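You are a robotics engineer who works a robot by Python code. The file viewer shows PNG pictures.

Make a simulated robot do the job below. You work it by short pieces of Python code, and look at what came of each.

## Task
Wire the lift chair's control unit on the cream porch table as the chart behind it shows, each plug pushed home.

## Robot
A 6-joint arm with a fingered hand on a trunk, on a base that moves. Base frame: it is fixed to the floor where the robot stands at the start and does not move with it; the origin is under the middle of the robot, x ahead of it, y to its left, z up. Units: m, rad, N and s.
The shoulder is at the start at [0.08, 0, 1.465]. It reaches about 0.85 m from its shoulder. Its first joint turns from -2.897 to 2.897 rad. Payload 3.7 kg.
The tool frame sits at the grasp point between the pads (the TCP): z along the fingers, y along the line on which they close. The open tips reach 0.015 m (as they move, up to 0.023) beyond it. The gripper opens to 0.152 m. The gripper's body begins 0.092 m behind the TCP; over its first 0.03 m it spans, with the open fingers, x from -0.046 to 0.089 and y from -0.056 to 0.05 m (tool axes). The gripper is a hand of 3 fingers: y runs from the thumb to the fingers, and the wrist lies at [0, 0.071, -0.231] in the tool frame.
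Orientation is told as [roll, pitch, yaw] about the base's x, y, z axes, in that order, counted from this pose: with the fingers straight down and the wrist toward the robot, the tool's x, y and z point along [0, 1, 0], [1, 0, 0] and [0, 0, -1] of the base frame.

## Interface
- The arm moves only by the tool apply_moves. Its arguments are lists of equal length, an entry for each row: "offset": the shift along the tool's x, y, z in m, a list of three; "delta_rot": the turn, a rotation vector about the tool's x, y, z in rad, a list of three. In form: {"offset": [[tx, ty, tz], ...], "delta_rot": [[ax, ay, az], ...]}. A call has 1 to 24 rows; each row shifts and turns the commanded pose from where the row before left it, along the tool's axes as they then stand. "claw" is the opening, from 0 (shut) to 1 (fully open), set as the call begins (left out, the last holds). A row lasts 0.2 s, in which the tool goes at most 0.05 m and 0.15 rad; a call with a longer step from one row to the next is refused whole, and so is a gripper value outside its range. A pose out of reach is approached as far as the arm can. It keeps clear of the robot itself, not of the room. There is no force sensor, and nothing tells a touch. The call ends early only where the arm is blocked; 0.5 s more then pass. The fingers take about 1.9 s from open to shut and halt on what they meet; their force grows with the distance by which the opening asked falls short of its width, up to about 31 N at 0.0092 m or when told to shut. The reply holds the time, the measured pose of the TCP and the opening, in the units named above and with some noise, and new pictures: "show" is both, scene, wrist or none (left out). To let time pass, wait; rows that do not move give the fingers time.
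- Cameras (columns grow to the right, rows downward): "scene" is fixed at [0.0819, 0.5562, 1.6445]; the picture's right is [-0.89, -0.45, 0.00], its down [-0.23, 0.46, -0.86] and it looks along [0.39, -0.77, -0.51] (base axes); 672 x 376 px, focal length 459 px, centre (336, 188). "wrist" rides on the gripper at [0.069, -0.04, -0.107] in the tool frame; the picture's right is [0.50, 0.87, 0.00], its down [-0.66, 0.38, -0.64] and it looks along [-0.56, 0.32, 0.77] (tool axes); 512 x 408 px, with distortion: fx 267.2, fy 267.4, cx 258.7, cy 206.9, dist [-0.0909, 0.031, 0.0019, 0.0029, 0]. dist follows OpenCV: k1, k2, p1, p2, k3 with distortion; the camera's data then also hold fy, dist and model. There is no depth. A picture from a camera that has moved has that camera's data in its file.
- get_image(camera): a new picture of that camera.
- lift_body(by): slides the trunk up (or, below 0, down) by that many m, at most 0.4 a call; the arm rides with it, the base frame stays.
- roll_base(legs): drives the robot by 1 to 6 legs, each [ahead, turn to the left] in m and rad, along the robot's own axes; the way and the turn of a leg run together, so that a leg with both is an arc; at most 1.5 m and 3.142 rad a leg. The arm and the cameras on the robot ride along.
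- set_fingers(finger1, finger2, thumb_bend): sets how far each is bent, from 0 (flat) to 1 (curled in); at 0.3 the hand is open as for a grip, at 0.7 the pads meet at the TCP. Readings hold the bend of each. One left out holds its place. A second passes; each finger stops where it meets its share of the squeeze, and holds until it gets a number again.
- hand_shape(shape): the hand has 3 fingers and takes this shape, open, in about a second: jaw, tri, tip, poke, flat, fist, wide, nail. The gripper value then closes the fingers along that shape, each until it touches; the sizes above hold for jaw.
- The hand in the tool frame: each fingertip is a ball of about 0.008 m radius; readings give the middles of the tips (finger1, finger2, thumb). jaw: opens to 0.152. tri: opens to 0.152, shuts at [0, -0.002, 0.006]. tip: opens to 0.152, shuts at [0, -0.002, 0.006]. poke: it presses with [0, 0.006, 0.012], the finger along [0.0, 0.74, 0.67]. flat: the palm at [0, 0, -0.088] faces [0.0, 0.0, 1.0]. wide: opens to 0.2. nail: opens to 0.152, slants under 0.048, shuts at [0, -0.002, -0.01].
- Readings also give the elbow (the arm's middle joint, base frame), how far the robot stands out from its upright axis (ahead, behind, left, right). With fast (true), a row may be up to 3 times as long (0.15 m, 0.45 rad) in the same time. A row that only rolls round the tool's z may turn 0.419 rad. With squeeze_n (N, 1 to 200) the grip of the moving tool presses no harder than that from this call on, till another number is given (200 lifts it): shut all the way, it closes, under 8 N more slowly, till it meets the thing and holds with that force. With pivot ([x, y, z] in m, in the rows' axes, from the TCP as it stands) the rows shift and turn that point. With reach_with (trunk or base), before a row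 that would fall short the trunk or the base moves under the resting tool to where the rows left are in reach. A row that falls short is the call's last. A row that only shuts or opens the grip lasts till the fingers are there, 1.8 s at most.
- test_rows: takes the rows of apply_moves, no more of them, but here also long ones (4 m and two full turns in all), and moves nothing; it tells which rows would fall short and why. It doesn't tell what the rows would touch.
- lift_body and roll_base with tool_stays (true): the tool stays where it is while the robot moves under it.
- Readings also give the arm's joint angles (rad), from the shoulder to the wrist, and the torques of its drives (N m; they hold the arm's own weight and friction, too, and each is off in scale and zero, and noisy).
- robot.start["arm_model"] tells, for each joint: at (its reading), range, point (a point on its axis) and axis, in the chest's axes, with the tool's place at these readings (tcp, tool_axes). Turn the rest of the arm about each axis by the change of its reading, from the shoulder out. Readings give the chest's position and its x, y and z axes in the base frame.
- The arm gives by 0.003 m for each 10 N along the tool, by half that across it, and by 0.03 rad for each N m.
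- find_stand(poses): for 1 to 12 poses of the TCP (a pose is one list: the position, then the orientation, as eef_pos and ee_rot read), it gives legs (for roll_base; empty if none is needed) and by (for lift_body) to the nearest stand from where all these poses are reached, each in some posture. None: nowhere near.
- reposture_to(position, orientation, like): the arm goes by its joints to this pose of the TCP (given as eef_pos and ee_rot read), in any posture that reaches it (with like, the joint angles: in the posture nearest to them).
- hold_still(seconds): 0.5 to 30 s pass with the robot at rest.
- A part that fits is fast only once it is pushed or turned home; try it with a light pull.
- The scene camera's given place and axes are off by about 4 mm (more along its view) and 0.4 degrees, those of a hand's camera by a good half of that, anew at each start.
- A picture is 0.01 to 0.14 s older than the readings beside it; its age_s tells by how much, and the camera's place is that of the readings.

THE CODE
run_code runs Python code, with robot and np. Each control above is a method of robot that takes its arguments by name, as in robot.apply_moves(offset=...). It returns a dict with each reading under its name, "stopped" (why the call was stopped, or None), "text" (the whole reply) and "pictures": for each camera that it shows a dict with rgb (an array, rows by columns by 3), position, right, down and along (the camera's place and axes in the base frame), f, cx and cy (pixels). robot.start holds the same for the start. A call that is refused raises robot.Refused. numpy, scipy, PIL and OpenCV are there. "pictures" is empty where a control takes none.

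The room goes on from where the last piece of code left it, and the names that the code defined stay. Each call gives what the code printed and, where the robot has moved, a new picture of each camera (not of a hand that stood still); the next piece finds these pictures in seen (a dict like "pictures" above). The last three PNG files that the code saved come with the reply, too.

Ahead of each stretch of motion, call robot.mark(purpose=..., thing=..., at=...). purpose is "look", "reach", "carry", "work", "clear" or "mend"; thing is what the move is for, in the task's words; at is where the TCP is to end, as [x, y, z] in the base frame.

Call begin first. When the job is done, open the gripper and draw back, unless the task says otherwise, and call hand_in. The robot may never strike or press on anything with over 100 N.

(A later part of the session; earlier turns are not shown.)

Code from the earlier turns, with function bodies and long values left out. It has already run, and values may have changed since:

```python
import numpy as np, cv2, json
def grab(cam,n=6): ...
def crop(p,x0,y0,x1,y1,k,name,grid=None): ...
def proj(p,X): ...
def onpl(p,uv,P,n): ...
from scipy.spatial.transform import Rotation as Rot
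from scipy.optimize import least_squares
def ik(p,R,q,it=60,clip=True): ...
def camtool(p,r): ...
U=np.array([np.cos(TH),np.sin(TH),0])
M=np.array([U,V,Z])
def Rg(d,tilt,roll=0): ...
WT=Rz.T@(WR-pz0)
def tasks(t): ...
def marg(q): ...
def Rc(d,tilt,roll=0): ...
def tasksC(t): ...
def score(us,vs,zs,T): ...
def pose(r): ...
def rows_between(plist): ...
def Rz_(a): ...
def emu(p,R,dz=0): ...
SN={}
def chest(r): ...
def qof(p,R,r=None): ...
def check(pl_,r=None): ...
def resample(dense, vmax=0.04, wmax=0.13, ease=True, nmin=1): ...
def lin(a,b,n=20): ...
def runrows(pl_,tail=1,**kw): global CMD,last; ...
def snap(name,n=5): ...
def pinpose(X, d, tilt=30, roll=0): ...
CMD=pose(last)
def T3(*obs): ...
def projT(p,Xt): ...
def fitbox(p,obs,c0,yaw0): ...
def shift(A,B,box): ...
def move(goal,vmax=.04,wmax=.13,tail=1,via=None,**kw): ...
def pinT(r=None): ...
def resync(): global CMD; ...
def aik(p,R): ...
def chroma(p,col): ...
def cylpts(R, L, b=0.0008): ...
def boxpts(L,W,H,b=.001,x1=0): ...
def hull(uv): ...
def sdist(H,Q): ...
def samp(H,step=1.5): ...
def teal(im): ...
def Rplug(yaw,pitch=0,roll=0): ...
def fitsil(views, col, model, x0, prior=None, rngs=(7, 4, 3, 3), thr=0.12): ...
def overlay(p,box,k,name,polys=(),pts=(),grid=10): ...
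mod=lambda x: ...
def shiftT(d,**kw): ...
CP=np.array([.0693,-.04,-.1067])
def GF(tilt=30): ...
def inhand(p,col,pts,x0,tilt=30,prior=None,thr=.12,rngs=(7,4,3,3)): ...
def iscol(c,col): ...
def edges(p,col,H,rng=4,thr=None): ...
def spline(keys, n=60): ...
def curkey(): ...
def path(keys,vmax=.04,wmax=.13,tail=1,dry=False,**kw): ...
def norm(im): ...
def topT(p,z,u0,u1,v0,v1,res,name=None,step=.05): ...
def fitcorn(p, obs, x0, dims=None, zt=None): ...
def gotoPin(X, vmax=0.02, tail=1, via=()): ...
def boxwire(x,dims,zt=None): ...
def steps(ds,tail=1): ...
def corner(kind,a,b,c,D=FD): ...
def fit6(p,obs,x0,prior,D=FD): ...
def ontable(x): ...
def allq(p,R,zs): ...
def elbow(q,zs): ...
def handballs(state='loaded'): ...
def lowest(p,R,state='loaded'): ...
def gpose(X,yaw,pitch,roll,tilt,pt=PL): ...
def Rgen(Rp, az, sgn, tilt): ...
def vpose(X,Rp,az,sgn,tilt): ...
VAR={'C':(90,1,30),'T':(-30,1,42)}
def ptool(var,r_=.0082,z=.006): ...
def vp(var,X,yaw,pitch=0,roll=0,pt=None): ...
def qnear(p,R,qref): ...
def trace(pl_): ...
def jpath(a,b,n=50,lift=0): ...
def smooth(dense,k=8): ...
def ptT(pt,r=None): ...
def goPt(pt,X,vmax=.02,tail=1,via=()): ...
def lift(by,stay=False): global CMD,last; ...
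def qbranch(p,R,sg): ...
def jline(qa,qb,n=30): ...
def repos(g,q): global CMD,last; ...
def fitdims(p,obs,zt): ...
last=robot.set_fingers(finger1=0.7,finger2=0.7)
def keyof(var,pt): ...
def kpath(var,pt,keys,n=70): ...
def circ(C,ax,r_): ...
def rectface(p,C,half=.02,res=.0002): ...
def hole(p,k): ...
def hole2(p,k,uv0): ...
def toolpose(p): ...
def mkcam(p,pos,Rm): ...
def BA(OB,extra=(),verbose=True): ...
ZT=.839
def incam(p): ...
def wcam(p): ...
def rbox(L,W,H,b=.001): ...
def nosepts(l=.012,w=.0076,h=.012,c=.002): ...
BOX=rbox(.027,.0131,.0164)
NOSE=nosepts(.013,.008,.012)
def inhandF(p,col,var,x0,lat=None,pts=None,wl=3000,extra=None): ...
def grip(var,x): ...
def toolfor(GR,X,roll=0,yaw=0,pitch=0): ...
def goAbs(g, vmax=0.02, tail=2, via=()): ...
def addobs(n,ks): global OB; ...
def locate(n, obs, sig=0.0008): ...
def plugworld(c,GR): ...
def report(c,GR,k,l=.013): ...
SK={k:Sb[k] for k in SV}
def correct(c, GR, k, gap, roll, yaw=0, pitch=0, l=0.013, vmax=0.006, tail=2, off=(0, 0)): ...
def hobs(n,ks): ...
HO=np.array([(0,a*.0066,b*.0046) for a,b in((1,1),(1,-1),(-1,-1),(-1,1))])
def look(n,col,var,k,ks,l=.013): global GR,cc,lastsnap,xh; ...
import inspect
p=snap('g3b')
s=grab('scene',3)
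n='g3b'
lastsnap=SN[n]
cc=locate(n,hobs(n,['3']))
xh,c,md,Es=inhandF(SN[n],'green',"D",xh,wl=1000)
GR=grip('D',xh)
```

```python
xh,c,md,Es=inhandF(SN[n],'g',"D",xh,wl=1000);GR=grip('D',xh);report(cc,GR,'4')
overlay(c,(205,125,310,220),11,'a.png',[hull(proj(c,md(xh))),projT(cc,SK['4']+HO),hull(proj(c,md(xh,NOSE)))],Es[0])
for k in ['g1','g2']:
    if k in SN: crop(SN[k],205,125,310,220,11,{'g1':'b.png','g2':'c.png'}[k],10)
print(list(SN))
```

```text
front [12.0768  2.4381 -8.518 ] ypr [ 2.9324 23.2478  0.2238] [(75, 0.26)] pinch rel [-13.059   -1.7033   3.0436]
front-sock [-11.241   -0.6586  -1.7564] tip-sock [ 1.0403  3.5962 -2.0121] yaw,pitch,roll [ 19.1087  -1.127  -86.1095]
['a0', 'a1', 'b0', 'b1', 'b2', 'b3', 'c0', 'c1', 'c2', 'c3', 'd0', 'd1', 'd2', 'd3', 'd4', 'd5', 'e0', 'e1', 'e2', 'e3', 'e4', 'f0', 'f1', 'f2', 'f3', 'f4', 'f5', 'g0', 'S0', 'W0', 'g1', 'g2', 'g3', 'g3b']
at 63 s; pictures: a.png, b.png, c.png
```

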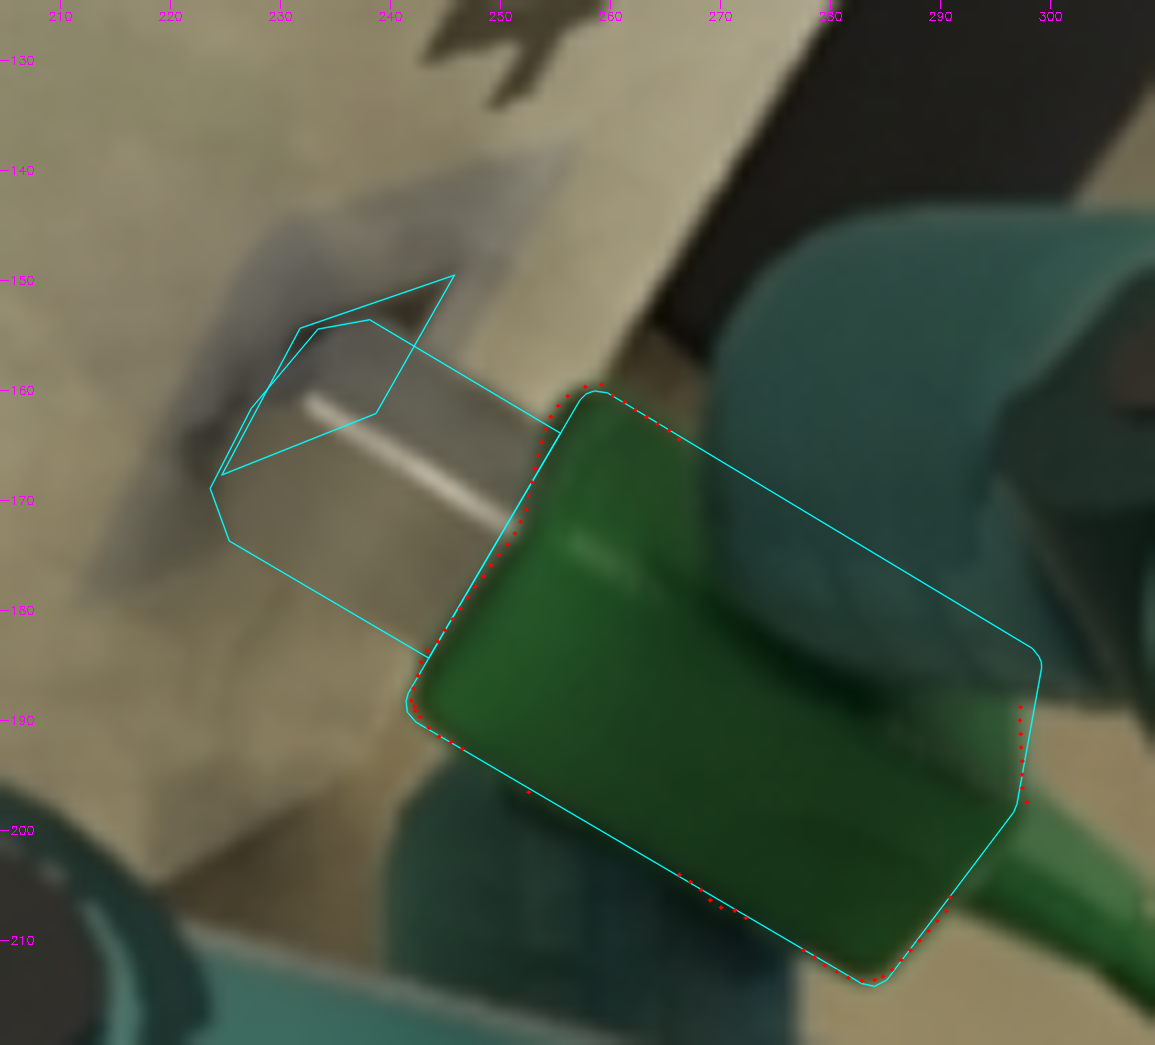

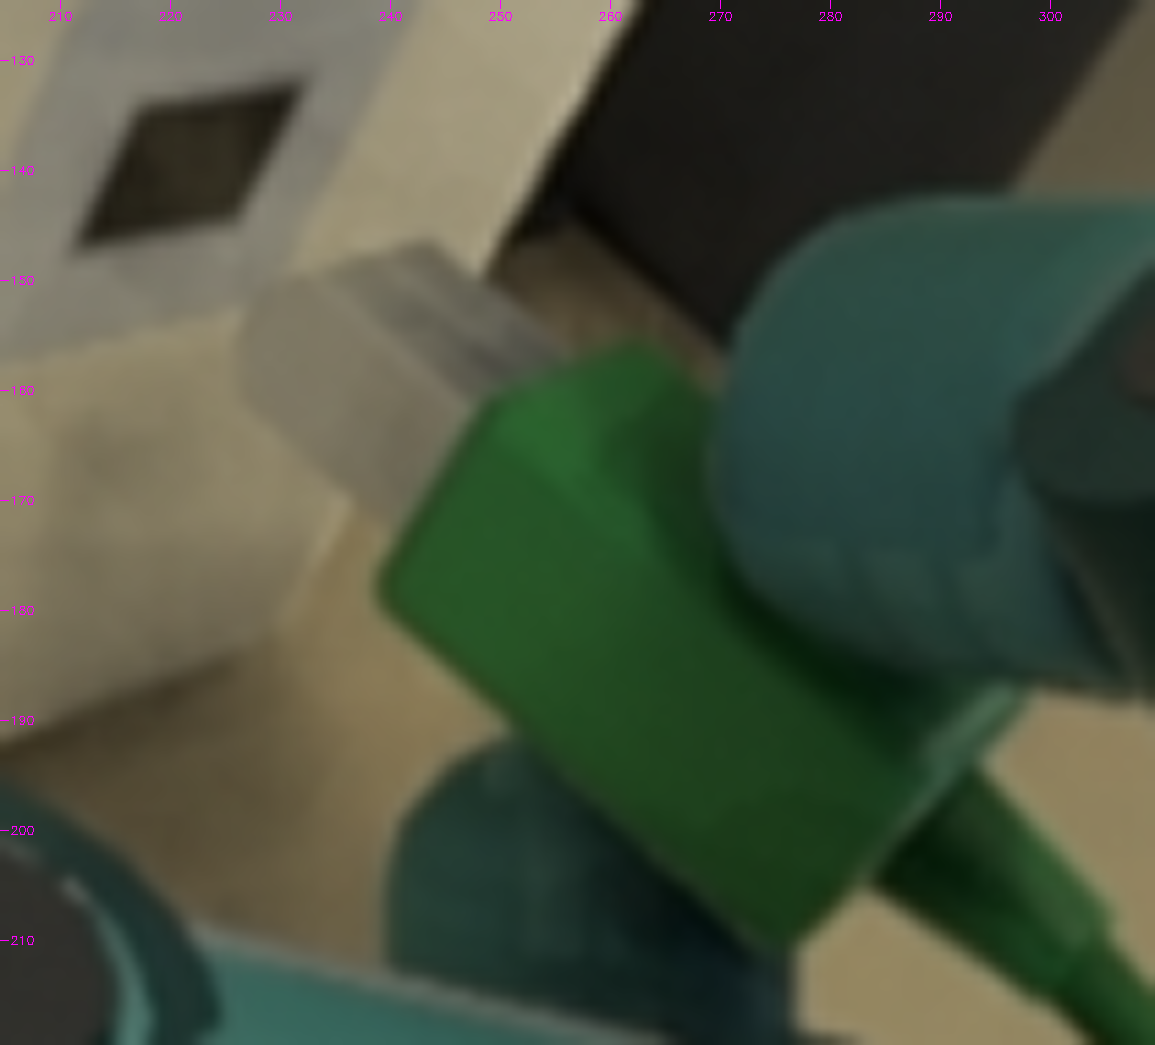

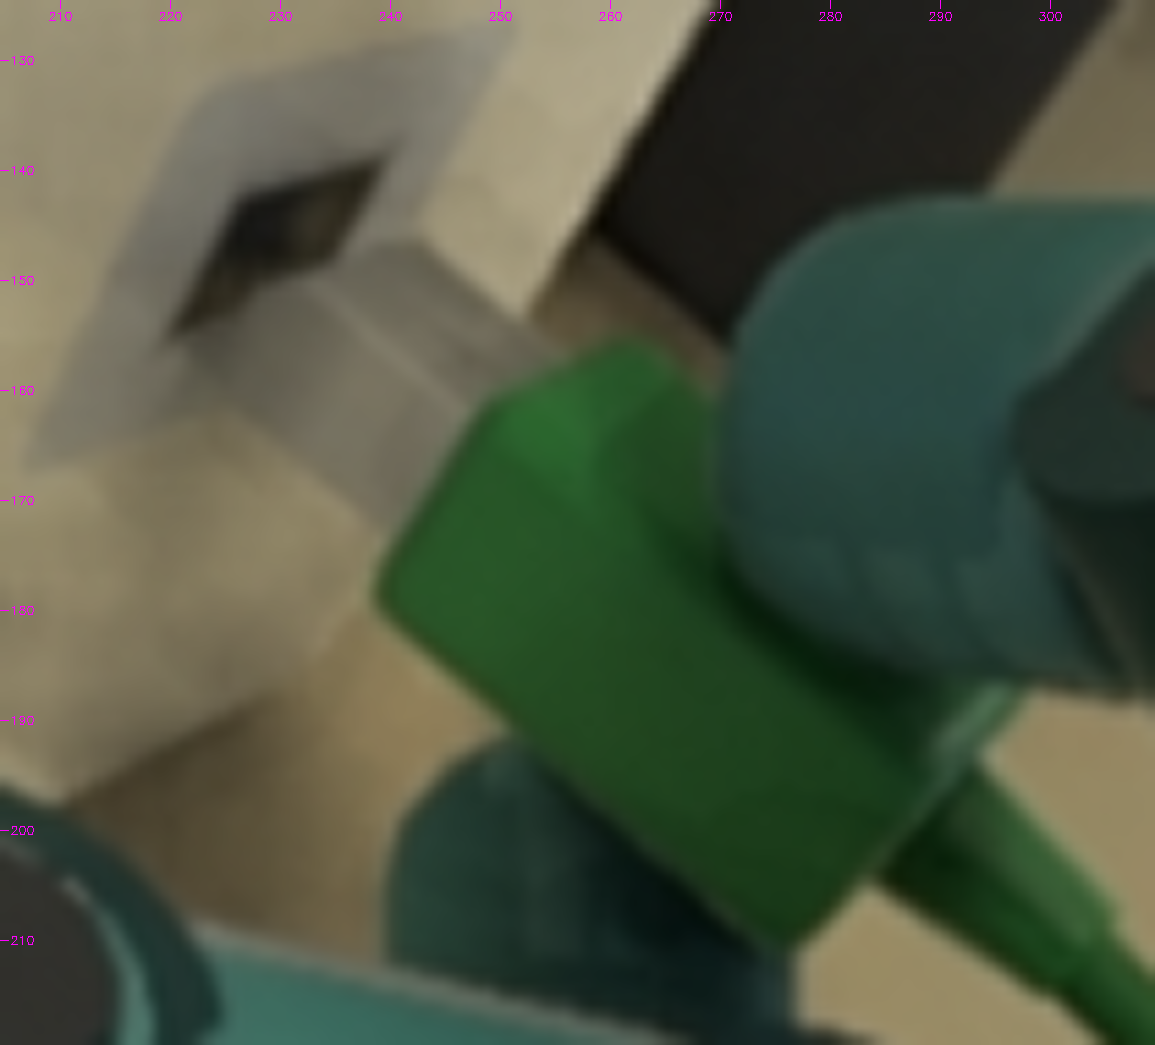

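```python
for nn in ['g1','g2']:
    for wl in (100,1000,10000):
        x_,c_,md_,Es_=inhandF(SN[nn],'g','D',np.array([0.0135,0.001,-0.0,0.0,0.1,0.0]),wl=wl)
G=Rgen(np.eye(3),*VAR['D']);tips=np.array(last['fingertips'])[:2]@G.T;print(tips*1e3)
def enh(p,box,k,name,lo=2,hi=98):
    x0,y0,x1,y1=box;im=p['rgb'].astype(float);r_=im[y0:y1,x0:x1]
    a,b=np.percentile(r_,lo),np.percentile(r_,hi)
    crop(np.clip((im-a)/(b-a)*255,0,255).astype(np.uint8),x0,y0,x1,y1,k,name,5)
p=grab('wrist',12);p['r']=last;SN['g3c']=p
enh(p,(208,138,272,196),18,'a.png')
enh(p,(236,150,306,220),16,'b.png',1,80)
```

```text
front [ 14.9375  -0.0402 -10.634 ] ypr [0.2328 4.7652 1.1628] [(79, 0.14)] pinch rel [-16.2164  -0.137    0.3482]
front [ 15.0235   0.0077 -10.6788] ypr [0.0117 5.2091 1.1671] [(78, 0.13)] pinch rel [-16.294   -0.2437   0.5285]
front [ 14.8784  -0.2056 -10.3503] ypr [0.1115 5.0591 1.3076] [(76, 0.13)] pinch rel [-16.1798  -0.0098   0.1409]
front [ 14.9638  -0.1124 -10.0412] ypr [-0.0942  6.9909  1.3349] [(84, 0.13)] pinch rel [-16.2879  -0.1551   0.3933]
front [ 14.9742  -0.0941 -10.1022] ypr [-0.0691  6.8484  1.2032] [(84, 0.14)] pinch rel [-16.292   -0.1668   0.4145]
front [14.8725 -0.2853 -9.7479] ypr [-0.1728  7.1459  1.557 ] [(85, 0.12)] pinch rel [-16.2331  -0.0097   0.1316]
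[[ -0.7139 -12.8    -10.4561]
 [ -1.3172  12.9    -11.3082]]
at 63 s; pictures: a.png, b.png
```

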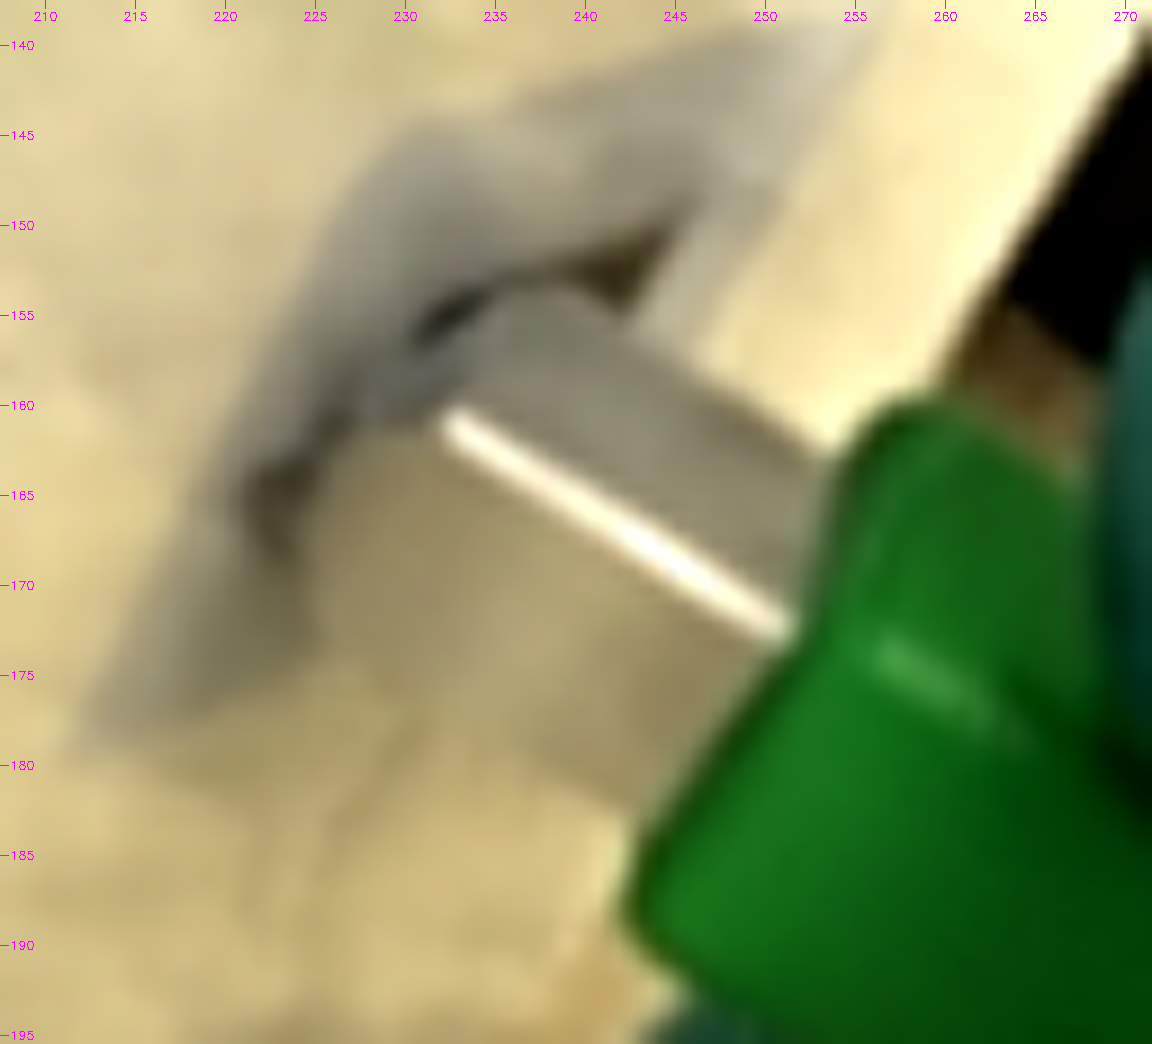

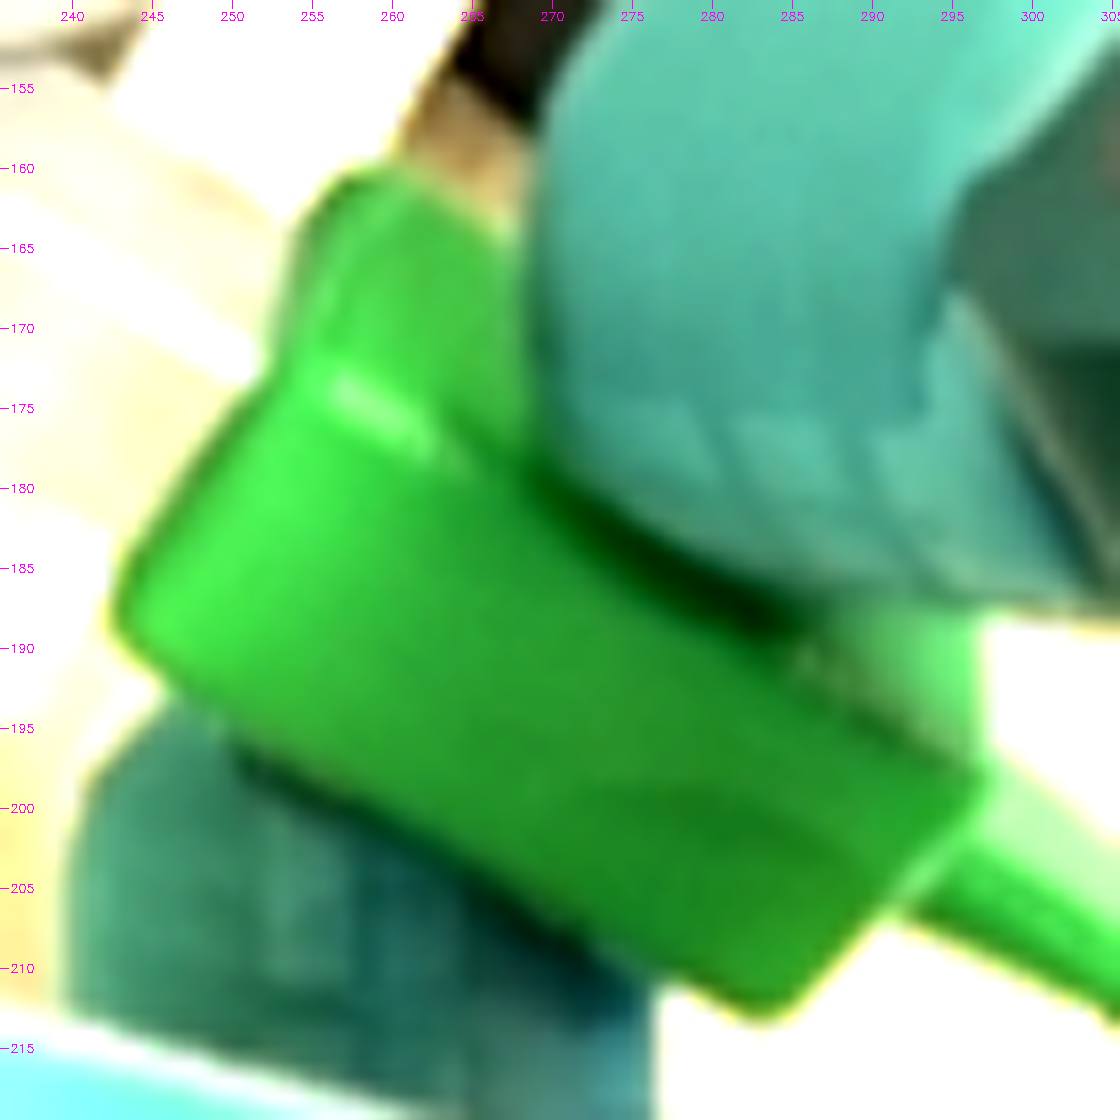

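```python
def fitpivot(p,col,var,x0,rel0,excl=None,w=(1000,6000,1000),pts=None,extraE=None):
    G=Rgen(np.eye(3),*VAR[var]);c=incam(p);pts=BOX if pts is None else pts
    tm=(np.array(p['r']['fingertips'])[:2]@G.T).mean(0)
    md=lambda x,pp=pts:(pp@Rplug(*x[3:6]).T+x[:3])@G
    x=np.array(x0,float)
    for rng in (5,4,3,3):
        E=edges(p,col,hull(proj(c,md(x))),rng)
        if excl: E=np.array([e for e in E if not excl(e)])
        def f(x):
            rel=Rplug(*x[3:6]).T@(tm-x[:3])
            r_=[sdist(hull(proj(c,md(x))),E),(rel-rel0)*w,[x[3]*20,x[5]*20]]
            if extraE is not None: r_.append(sdist(hull(proj(c,md(x,NOSE))),np.array(extraE)))
            return np.concatenate(r_)
        o=least_squares(f,x,loss='soft_l1',f_scale=.5,x_scale='jac');x=o.x
    print('front',x[:3]*1e3,'ypr',np.degrees(x[3:]),len(E),np.median(np.abs(o.fun[:len(E)])),'rel',Rplug(*x[3:6]).T@(tm-x[:3])*1e3)
    return x,c,md,E
p=SN['g3c'];p['behind']=lambda e:e[1]>190 and e[0]<280
a=np.radians(27);x0=np.r_[np.array([-.001,0,-.0109])-Rplug(0,a,0)@[-.01625,0,0],0,a,0]
xh,c,md,E=fitpivot(p,'g','D',x0,np.array([-.01625,0,.0002]),lambda e:e[0]<257 and 160.5<e[1]<184.5)
GR=grip('D',xh);lastsnap=p;cc=locate('g3c',hobs('g3c',['3']));report(cc,GR,'4')
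overlay(c,(205,125,310,220),11,'a.png',[hull(proj(c,md(xh))),projT(cc,SK['4']+HO),hull(proj(c,md(xh,NOSE)))],list(E)+list(proj(c,md(xh,NOSE))))
```

```text
front [11.2355  0.2369 -4.5193] ypr [-0.7322 28.7305  5.2955] 56 0.21334925820807626 rel [-13.7985  -0.3136   0.3383]
cam corr [-0.462   0.1694 -0.4392] [ 0.0102  0.009  -0.0035] res 0.015052296536168797
front-sock [-11.8103   3.2752   0.6395] tip-sock [0.016  8.6447 1.1924] yaw,pitch,roll [ 24.4194   2.4375 -82.7068]
at 63 s; pictures: a.png
```

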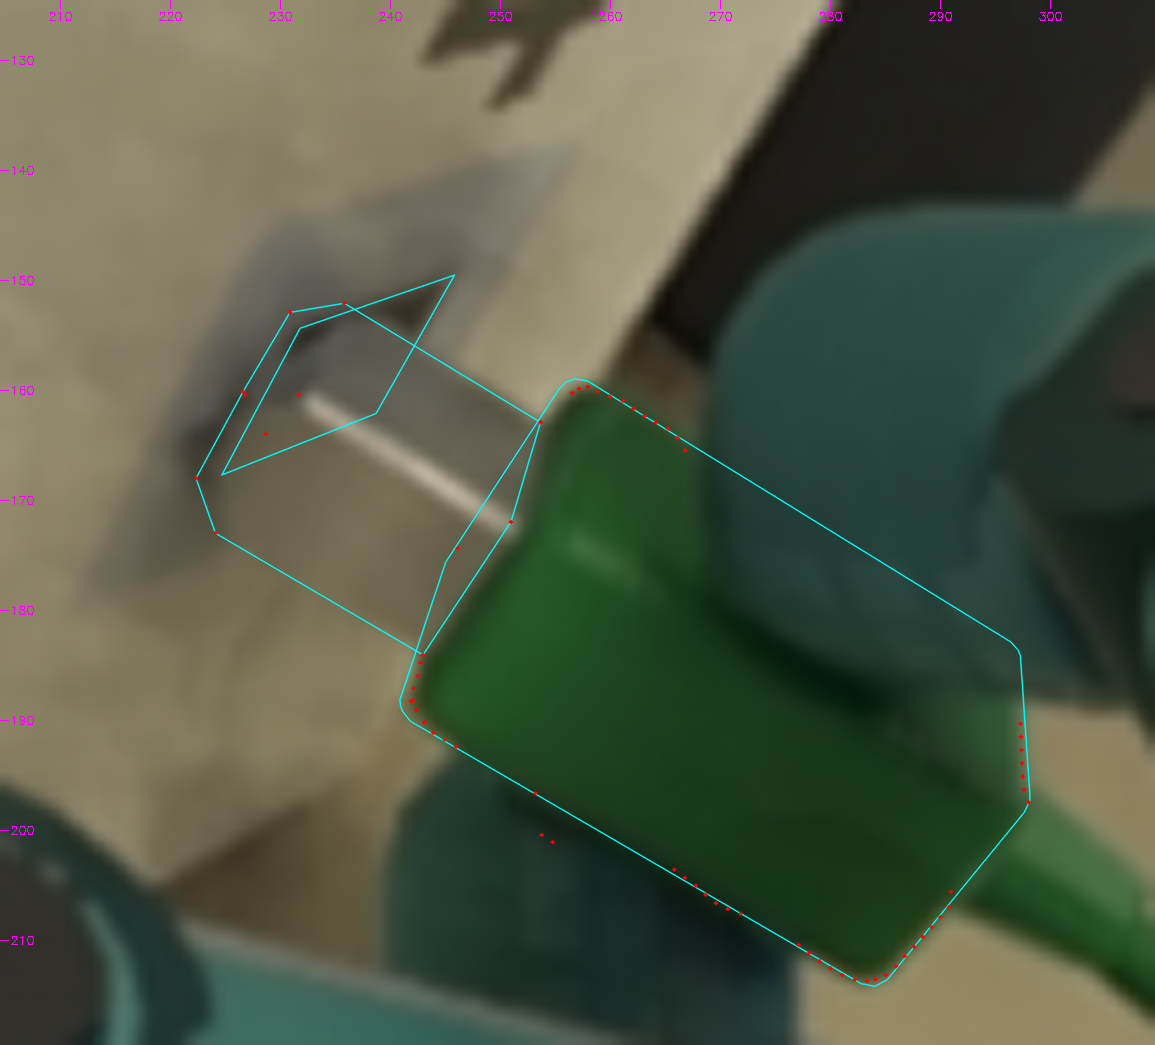

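```python
def clearface(p,R,top=.107):
    o={}
    for i,(c_,r_,tag) in enumerate(handballs('loaded')):
        X=M@(p+R@c_);du=1.004-X[0];dz=max(0,X[2]-(ZT+top));d=np.hypot(max(du,0),dz)-r_
        t=tag if tag!='f' else ('thumb' if 30<=i<45 else 'fing')
        o[t]=min(o.get(t,9),round(d*1e3,1))
    return o
print(clearface(*CMD),lowest(*CMD))
pm=np.array(last['fingertips'])[:2].mean(0);P0=M@(CMD[0]+CMD[1]@pm);print('pinch',(P0-SK['4'])*1e3)
for dy in (0,-4,-8,-12,-16,-20):
    R=Rot.from_rotvec([0,0,np.radians(dy)]).as_matrix()@CMD[1]
    for du in (-.026,-.0138):
        p_=M.T@(SK['4']+[du,0,0])-R@pm
        m,qs=trace(lin(CMD,(p_,R),5));print(dy,du,clearface(p_,R),round(m,3),None if qs is None else qs[-1])
print(robot.start['arm_model'])
```

```text
{'fing': 9, 'thumb': np.float64(6.7), 'b': 9, 'c': 9} {'f': np.float64(0.006666373248084612), 'b': np.float64(0.003032861244975371), 'c': np.float64(0.10868321242538281)}
pinch [-23.6507  -1.617   -0.2866]
0 -0.026 {'fing': 9, 'thumb': 9, 'b': 9, 'c': 9} 0.191 [-0.8613  0.018   0.      1.0785  1.0205  0.769   0.7635]
0 -0.0138 {'fing': np.float64(2.3), 'thumb': np.float64(-3.1), 'b': 9, 'c': 9} 0.196 [-0.8456  0.0555  0.      1.0328  0.9984  0.7616  0.7842]
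-4 -0.026 {'fing': 9, 'thumb': np.float64(4.8), 'b': 9, 'c': 9} 0.109 [-0.8894  0.069   0.      1.0158  1.0966  0.8504  0.7188]
-4 -0.0138 {'fing': np.float64(2.5), 'thumb': np.float64(-7.4), 'b': 9, 'c': 9} 0.116 [-0.8735  0.1082  0.      0.9647  1.074   0.8436  0.7416]
-8 -0.026 {'fing': 9, 'thumb': np.float64(0.6), 'b': 9, 'c': 9} 0.03 [-0.9106  0.1253  0.      0.9416  1.1548  0.9304  0.6952]
-8 -0.0138 {'fing': np.float64(2.7), 'thumb': np.float64(-11.0), 'b': np.float64(8.8), 'c': 9} 0.035 [-0.8948  0.1671  0.      0.883   1.1313  0.9248  0.7214]
-12 -0.026 {'fing': 9, 'thumb': np.float64(-3.6), 'b': 9, 'c': 9} -0.049 [-0.9258  0.188   0.      0.8528  1.1997  1.0087  0.6901]
-12 -0.0138 {'fing': np.float64(2.9), 'thumb': np.float64(-11.2), 'b': np.float64(0.8), 'c': np.float64(6.1)} -0.045 [-0.9103  0.2342  0.      0.7827  1.1746  1.0052  0.722 ]
-16 -0.026 {'fing': 9, 'thumb': np.float64(-7.7), 'b': np.float64(4.7), 'c': np.float64(8.1)} -0.126 [-0.9358  0.2598  0.      0.7425  1.2342  1.0859  0.7045]
-16 -0.0138 {'fing': np.float64(3.1), 'thumb': np.float64(-12.0), 'b': np.float64(-7.5), 'c': np.float64(2.6)} -0.126 [-0.9207  0.3146  0.      0.6518  1.2058  1.0864  0.7475]
-20 -0.026 {'fing': 9, 'thumb': np.float64(-11.0), 'b': np.float64(-3.6), 'c': np.float64(3.7)} -0.204 [-0.9413  0.3483  0.      0.5928  1.2586  1.1643  0.7467]
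-20 -0.0138 {'fing': np.float64(3.3), 'thumb': np.float64(-12.0), 'b': np.float64(-15.8), 'c': np.float64(2.0)} -0.217 [-0.9268  0.4298  0.      0.4399  1.2194  1.1768  0.8241]
{'at': [1.70763, 0.63687, 0.0, 1.52315, -0.74822, -1.93138, -2.06507], 'range': [[-2.86234, 2.86234], [-1.15192, 2.16421], [0.0, 0.0], [0.03491, 2.56563], [-2.86234, 2.86234], [-2.00713, 0.95993], [-3.00197, 3.00197]], 'point': [[0.0801, 0.0003, 0.0983], [0.0801, 0.0002, 0.0001], [0.0718, -0.0601, -0.0823], [0.0485, -0.2288, -0.2535], [0.0364, -0.3171, -0.236], [0.0162, -0.4636, -0.1371], [-0.0288, -0.4636, -0.1907]], 'axis': [[0.0, -0.0002, -1.0], [-0.9906, 0.1364, 0.0], [0.0, 0.0, 0.0], [-0.9906, 0.1364, 0.0], [-0.1134, -0.8235, 0.5559], [-0.6745, 0.4746, 0.5655], [-0.6426, -0.0002, -0.7662]], 'slides': [False, False, False, False, False, False, False], 'tcp': [-0.0545, -0.4637, -0.3677], 'tool_axes': [[0.0001, 1.0, -0.0004], [1.0, -0.0001, 0.0003], [0.0003, -0.0004, -1.0]]}
at 63 s; pictures: none, as the robot has not moved
```

```python
p=SN['g3c'];c=incam(p)
crop(p,130,170,290,300,7,'a.png',10)
for xx in (.008,.010,.012):
    X=onpl(c,(200.5,211),np.array([xx,0,0]),np.array([1.,0,0]));X2=onpl(c,(285,234),np.array([xx,0,0]),np.array([1.,0,0]))
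    print(xx,X*1e3,X2*1e3,[np.linalg.norm(onpl(c,uv,np.array([xx,0,0]),np.array([1.,0,0]))-X)*1e3 for uv in[(173,207),(190,194),(222,222)]])
```

```text
0.008 [  8.     -27.1447 -39.8636] [  8.       7.165  -33.7932] [np.float64(9.372944255304638), np.float64(7.871791136315833), np.float64(8.11246151449746)]
0.01 [ 10.     -27.5571 -42.0981] [ 10.       5.6075 -36.2304] [np.float64(9.060122665232806), np.float64(7.609070463611304), np.float64(7.841708478819747)]
0.012 [ 12.     -27.9695 -44.3327] [ 12.       4.05   -38.6675] [np.float64(8.747301075160964), np.float64(7.346349790906764), np.float64(7.57095544314204)]
at 63 s; pictures: a.png
```

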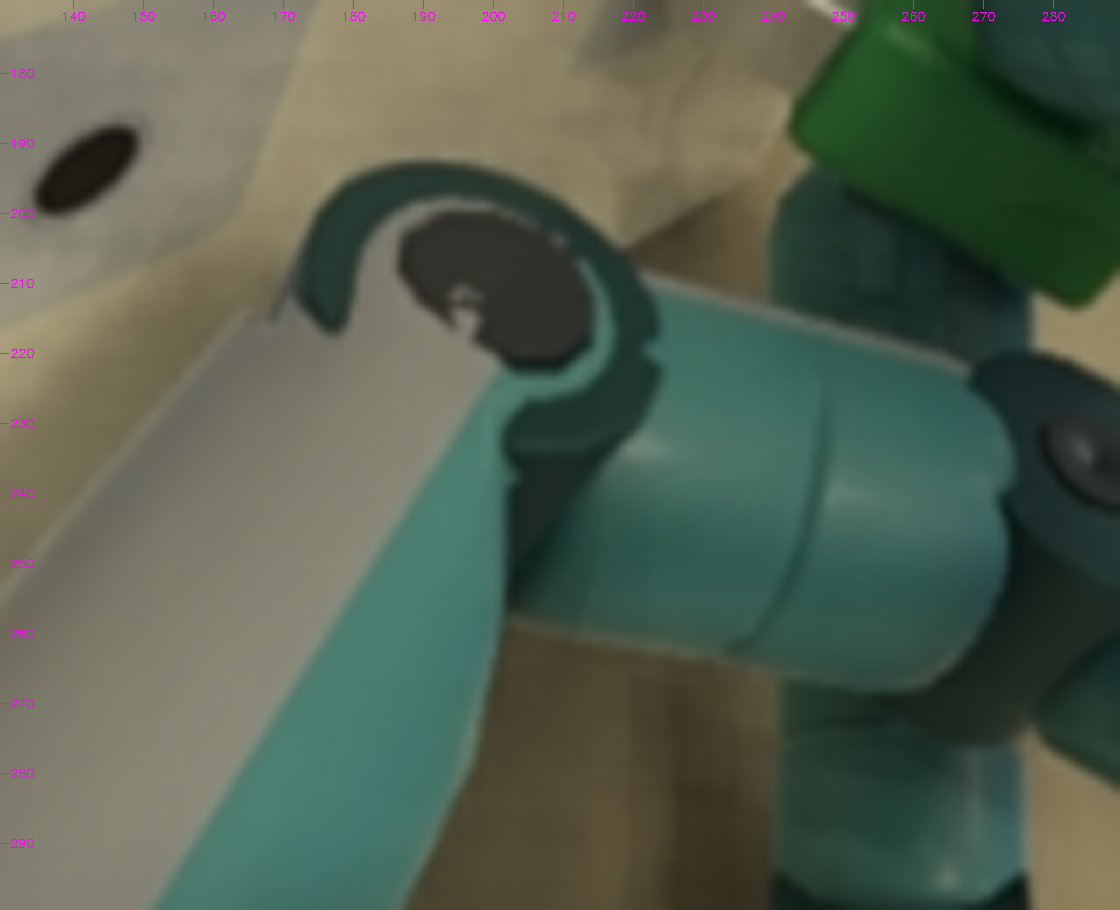

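```python
def handballs(state='loaded'):
    F={'loaded':[(.04,-.088),(.039,-.040),(.027,-.005),(.0143,.012)],'near':[(.04,-.088),(.05,-.039),(.036,-.004),(.018,.006)],'open':[(.04,-.088),(.054,-.040),(.044,-.005),(.027,.006)]}[state]
    B=[]
    def chain(P_,rs,tag):
        for (a,b),(ra,rb) in zip(zip(P_[:-1],P_[1:]),zip(rs[:-1],rs[1:])):
            for t in np.linspace(0,1,5): B.append((a+(b-a)*t,ra+(rb-ra)*t,tag))
    for sx in(1,-1): chain([np.array([sx*.866*r_,.5*r_,z]) for r_,z in F],[.012,.011,.010,.009],'f')
    chain([np.array([0,y,z]) for y,z in[(-.04,-.088),(-.028,-.041),(.006,-.034),(.029,-.04)]],[.012,.0095,.009,.009],'f')
    B.append((np.array([0,0,-.115]),.052,'b'));B.append((CP+[0.003,-.002,-.005],.02,'c'))
    chain([np.array([0,.01,-.15]),WT],[.045,.052],'b')
    return B
def moved(P,d,dyaw=0,about=None,droll=0,dpitch=0):
    # pose P shifted by d (table frame) and turned about the tool point 'about'
    Rd=M.T@Rplug(*np.radians([dyaw,dpitch,droll]))@M;R=Rd@P[1];a=np.zeros(3) if about is None else about
    return P[0]+P[1]@a+M.T@np.array(d,float)-R@a,R
tipT=GR[0]+GR[1][:,0]*.013
P1=moved(CMD,[-.0016,0,0]);P2=moved(P1,[0,-.0028,0],-2,tipT);P3=moved(P1,[0,-.0055,0],-4,tipT)
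print(clearface(*P3),lowest(*P3),trace([P1,P2,P3])[0])
robot.mark(purpose='mend',thing='green lead plug at socket 4',at=P3[0].tolist())
runrows([CMD,P1,P2,P3],tail=2)
def lookP(n,col,var,k,ks,rel0,excl=None,box=(205,125,310,220),w=(500,6000,1000)):
    global lastsnap,xh,GR,cc
    lastsnap=p=snap(n,8);print('torq',last['joint torques'],last['fingertips'][:2])
    cc=locate(n,hobs(n,ks));p['behind']=lambda e:e[1]>190 and e[0]<280
    xh,c,md,E=fitpivot(p,col,var,xh,np.array(rel0),excl,w);GR=grip(var,xh);report(cc,GR,k)
    overlay(c,box,11,'a.png',[hull(proj(c,md(xh))),projT(cc,SK[k]+HO),hull(proj(c,md(xh,NOSE)))],list(E))
    enh(p,(box[0]+3,box[1]+10,box[0]+67,box[1]+70),18,'b.png')
lookP('g4','g','D','4',['3'],[-.0138,0,.0002],lambda e:e[0]<257 and 160.5<e[1]<184.5)
```

```text
{'fing': 9, 'thumb': 9, 'b': 9, 'c': 9} {'f': np.float64(0.006666373248084612), 'b': np.float64(0.003032861244975371), 'c': np.float64(0.10868321242538281)} 0.12406188446722366
t 63.9 err mm(uvz) [0.6 0.4 1.3] rot deg [ 0.02  0.05 -0.22] q [-0.869, 0.072, 0.0, 1.005, 1.079, 0.841, 0.735]
torq [-0.74, 7.26, -1.85, 6.34, -0.94, 0.62, -0.22] [[0.0128, 0.007, 0.0078], [-0.0129, 0.008, 0.0081]]
cam corr [-0.7413  0.8324 -1.0534] [ 0.0282  0.0131 -0.0009] res 0.03270901762039102
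front [11.4697  0.65   -4.2558] ypr [ 1.0021 29.9186  4.1106] 57 0.23421053394573477 rel [-14.1339  -0.3456   0.5144]
front-sock [-12.9442  -0.095   -1.0297] tip-sock [-0.8532  4.6766 -0.8287] yaw,pitch,roll [ 21.5362   0.8856 -82.8721]
at 64 s; pictures: scene, wrist, a.png, b.png
```

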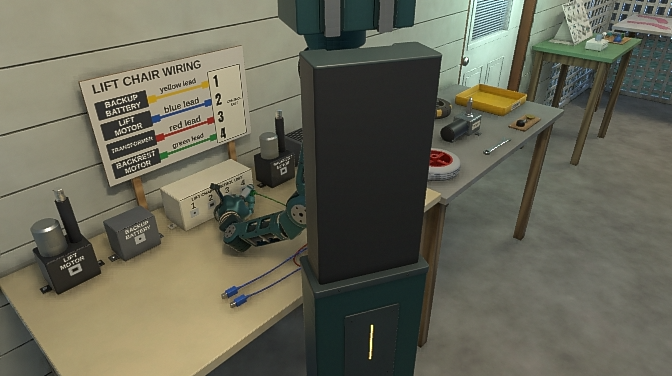

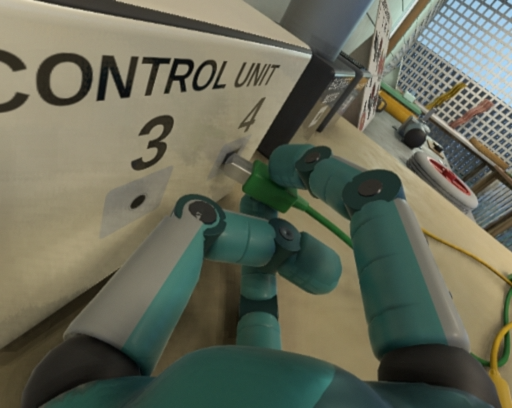

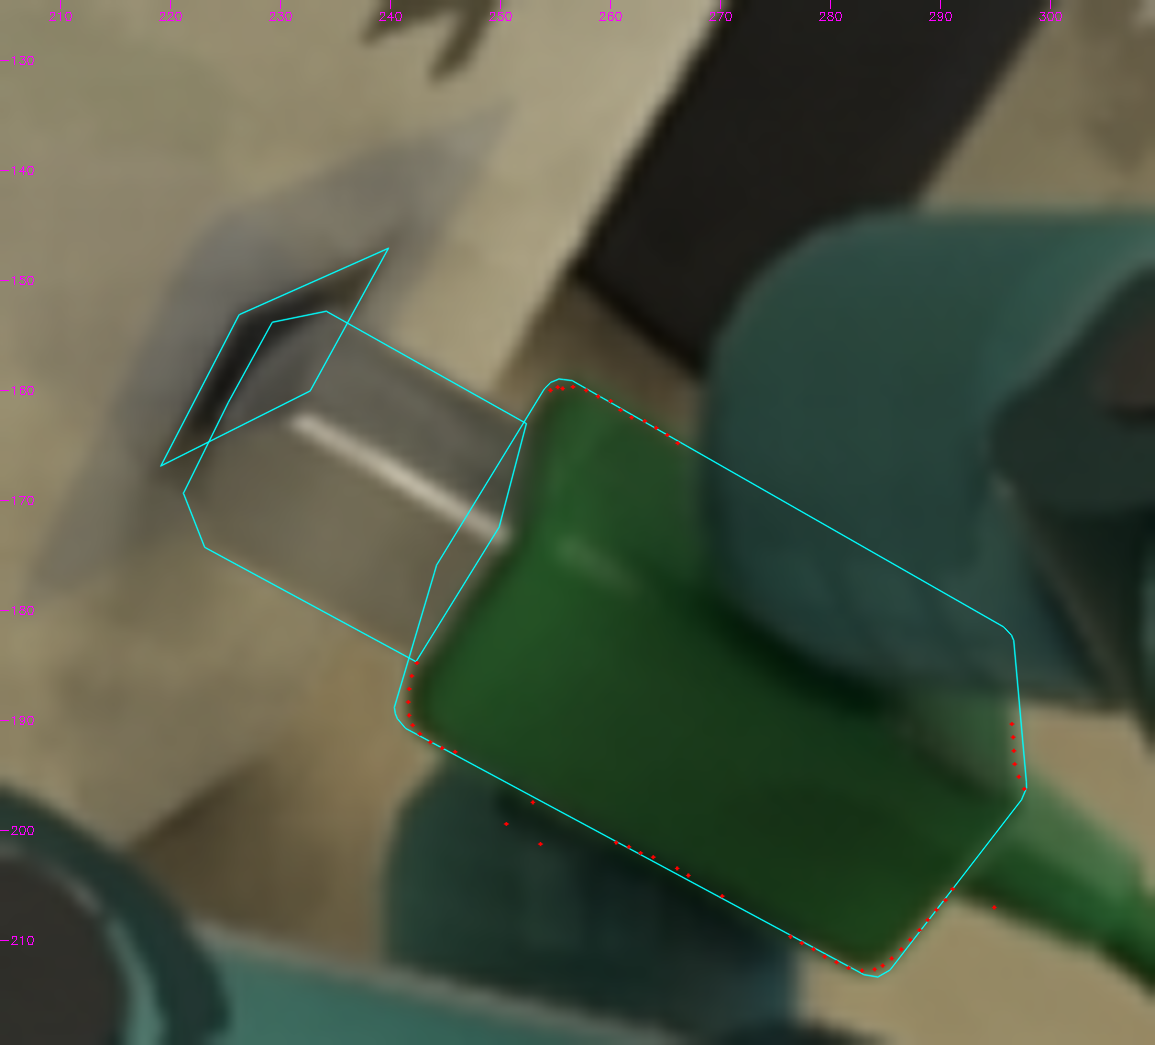

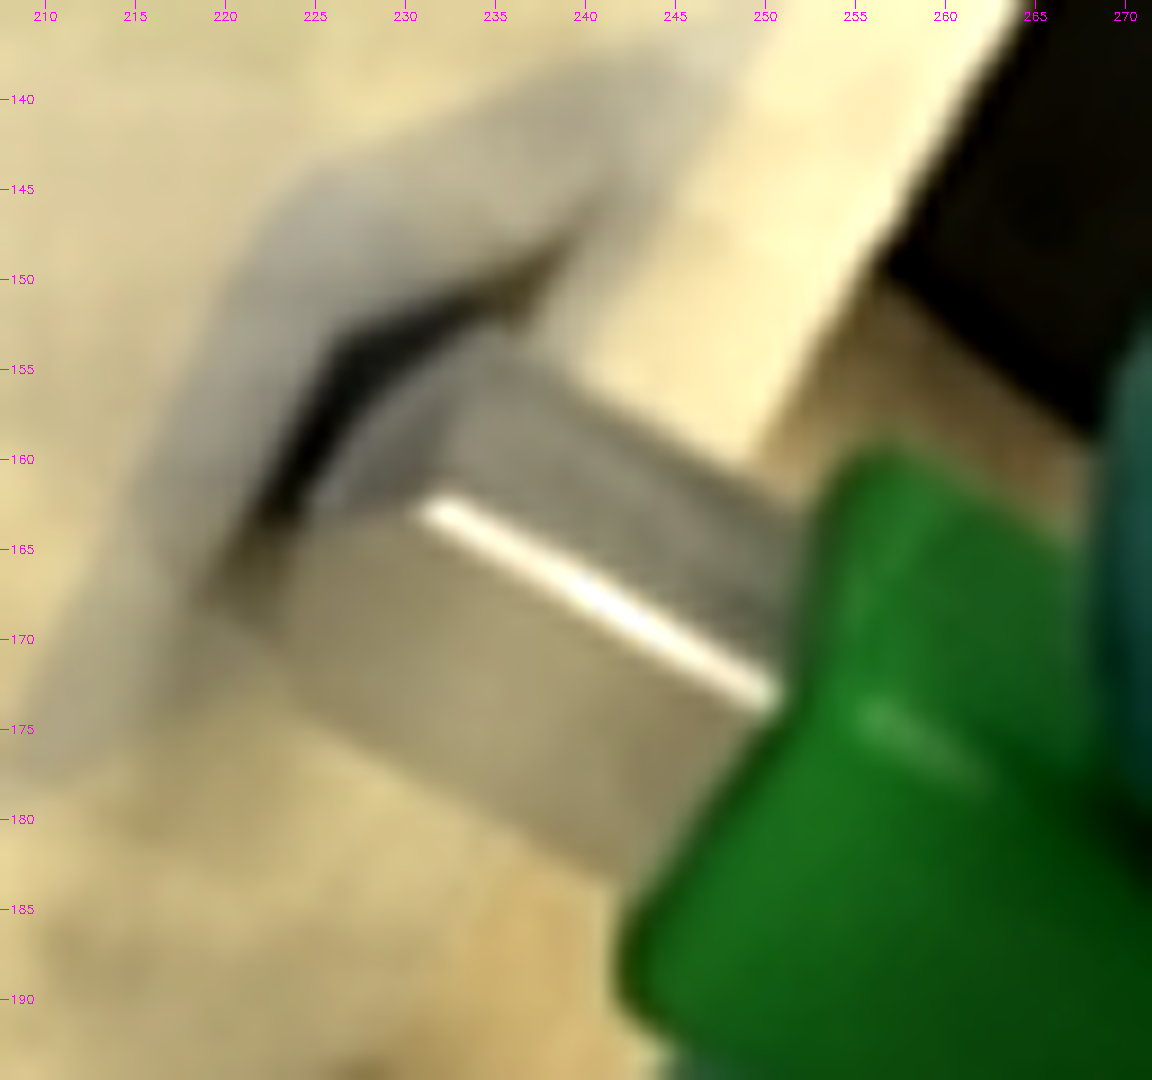

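```python
steps([[0,-.003,.0006],[.0012,-.0004,0]],tail=2)
lookP('g5','g','D','4',['3'],[-.0140,0,.0002],lambda e:e[0]<256 and 160.5<e[1]<184.5)
```

```text
t 64.9 err mm(uvz) [ 0.1  0.  -0.4] rot deg [ 0.02  0.05 -0.22] q [-0.857, 0.066, 0.0, 1.018, 1.072, 0.827, 0.737]
torq [-0.55, 7.69, -1.88, 5.77, -1.03, 0.65, -0.17] [[0.0128, 0.007, 0.0078], [-0.0129, 0.008, 0.0081]]
cam corr [ 0.0893  0.6676 -0.4068] [ 0.0142 -0.0016  0.0066] res 0.012457453351657932
front [11.3238  0.1747 -3.9355] ypr [-0.3954 31.2443  2.5694] 51 0.26567402282523744 rel [-14.1519  -0.189    0.4695]
front-sock [-12.1716  -3.4333   0.2431] tip-sock [-0.1991  1.6086  0.7321] yaw,pitch,roll [ 22.8367   2.1559 -85.1764]
at 65 s; pictures: scene, wrist, a.png, b.png
```

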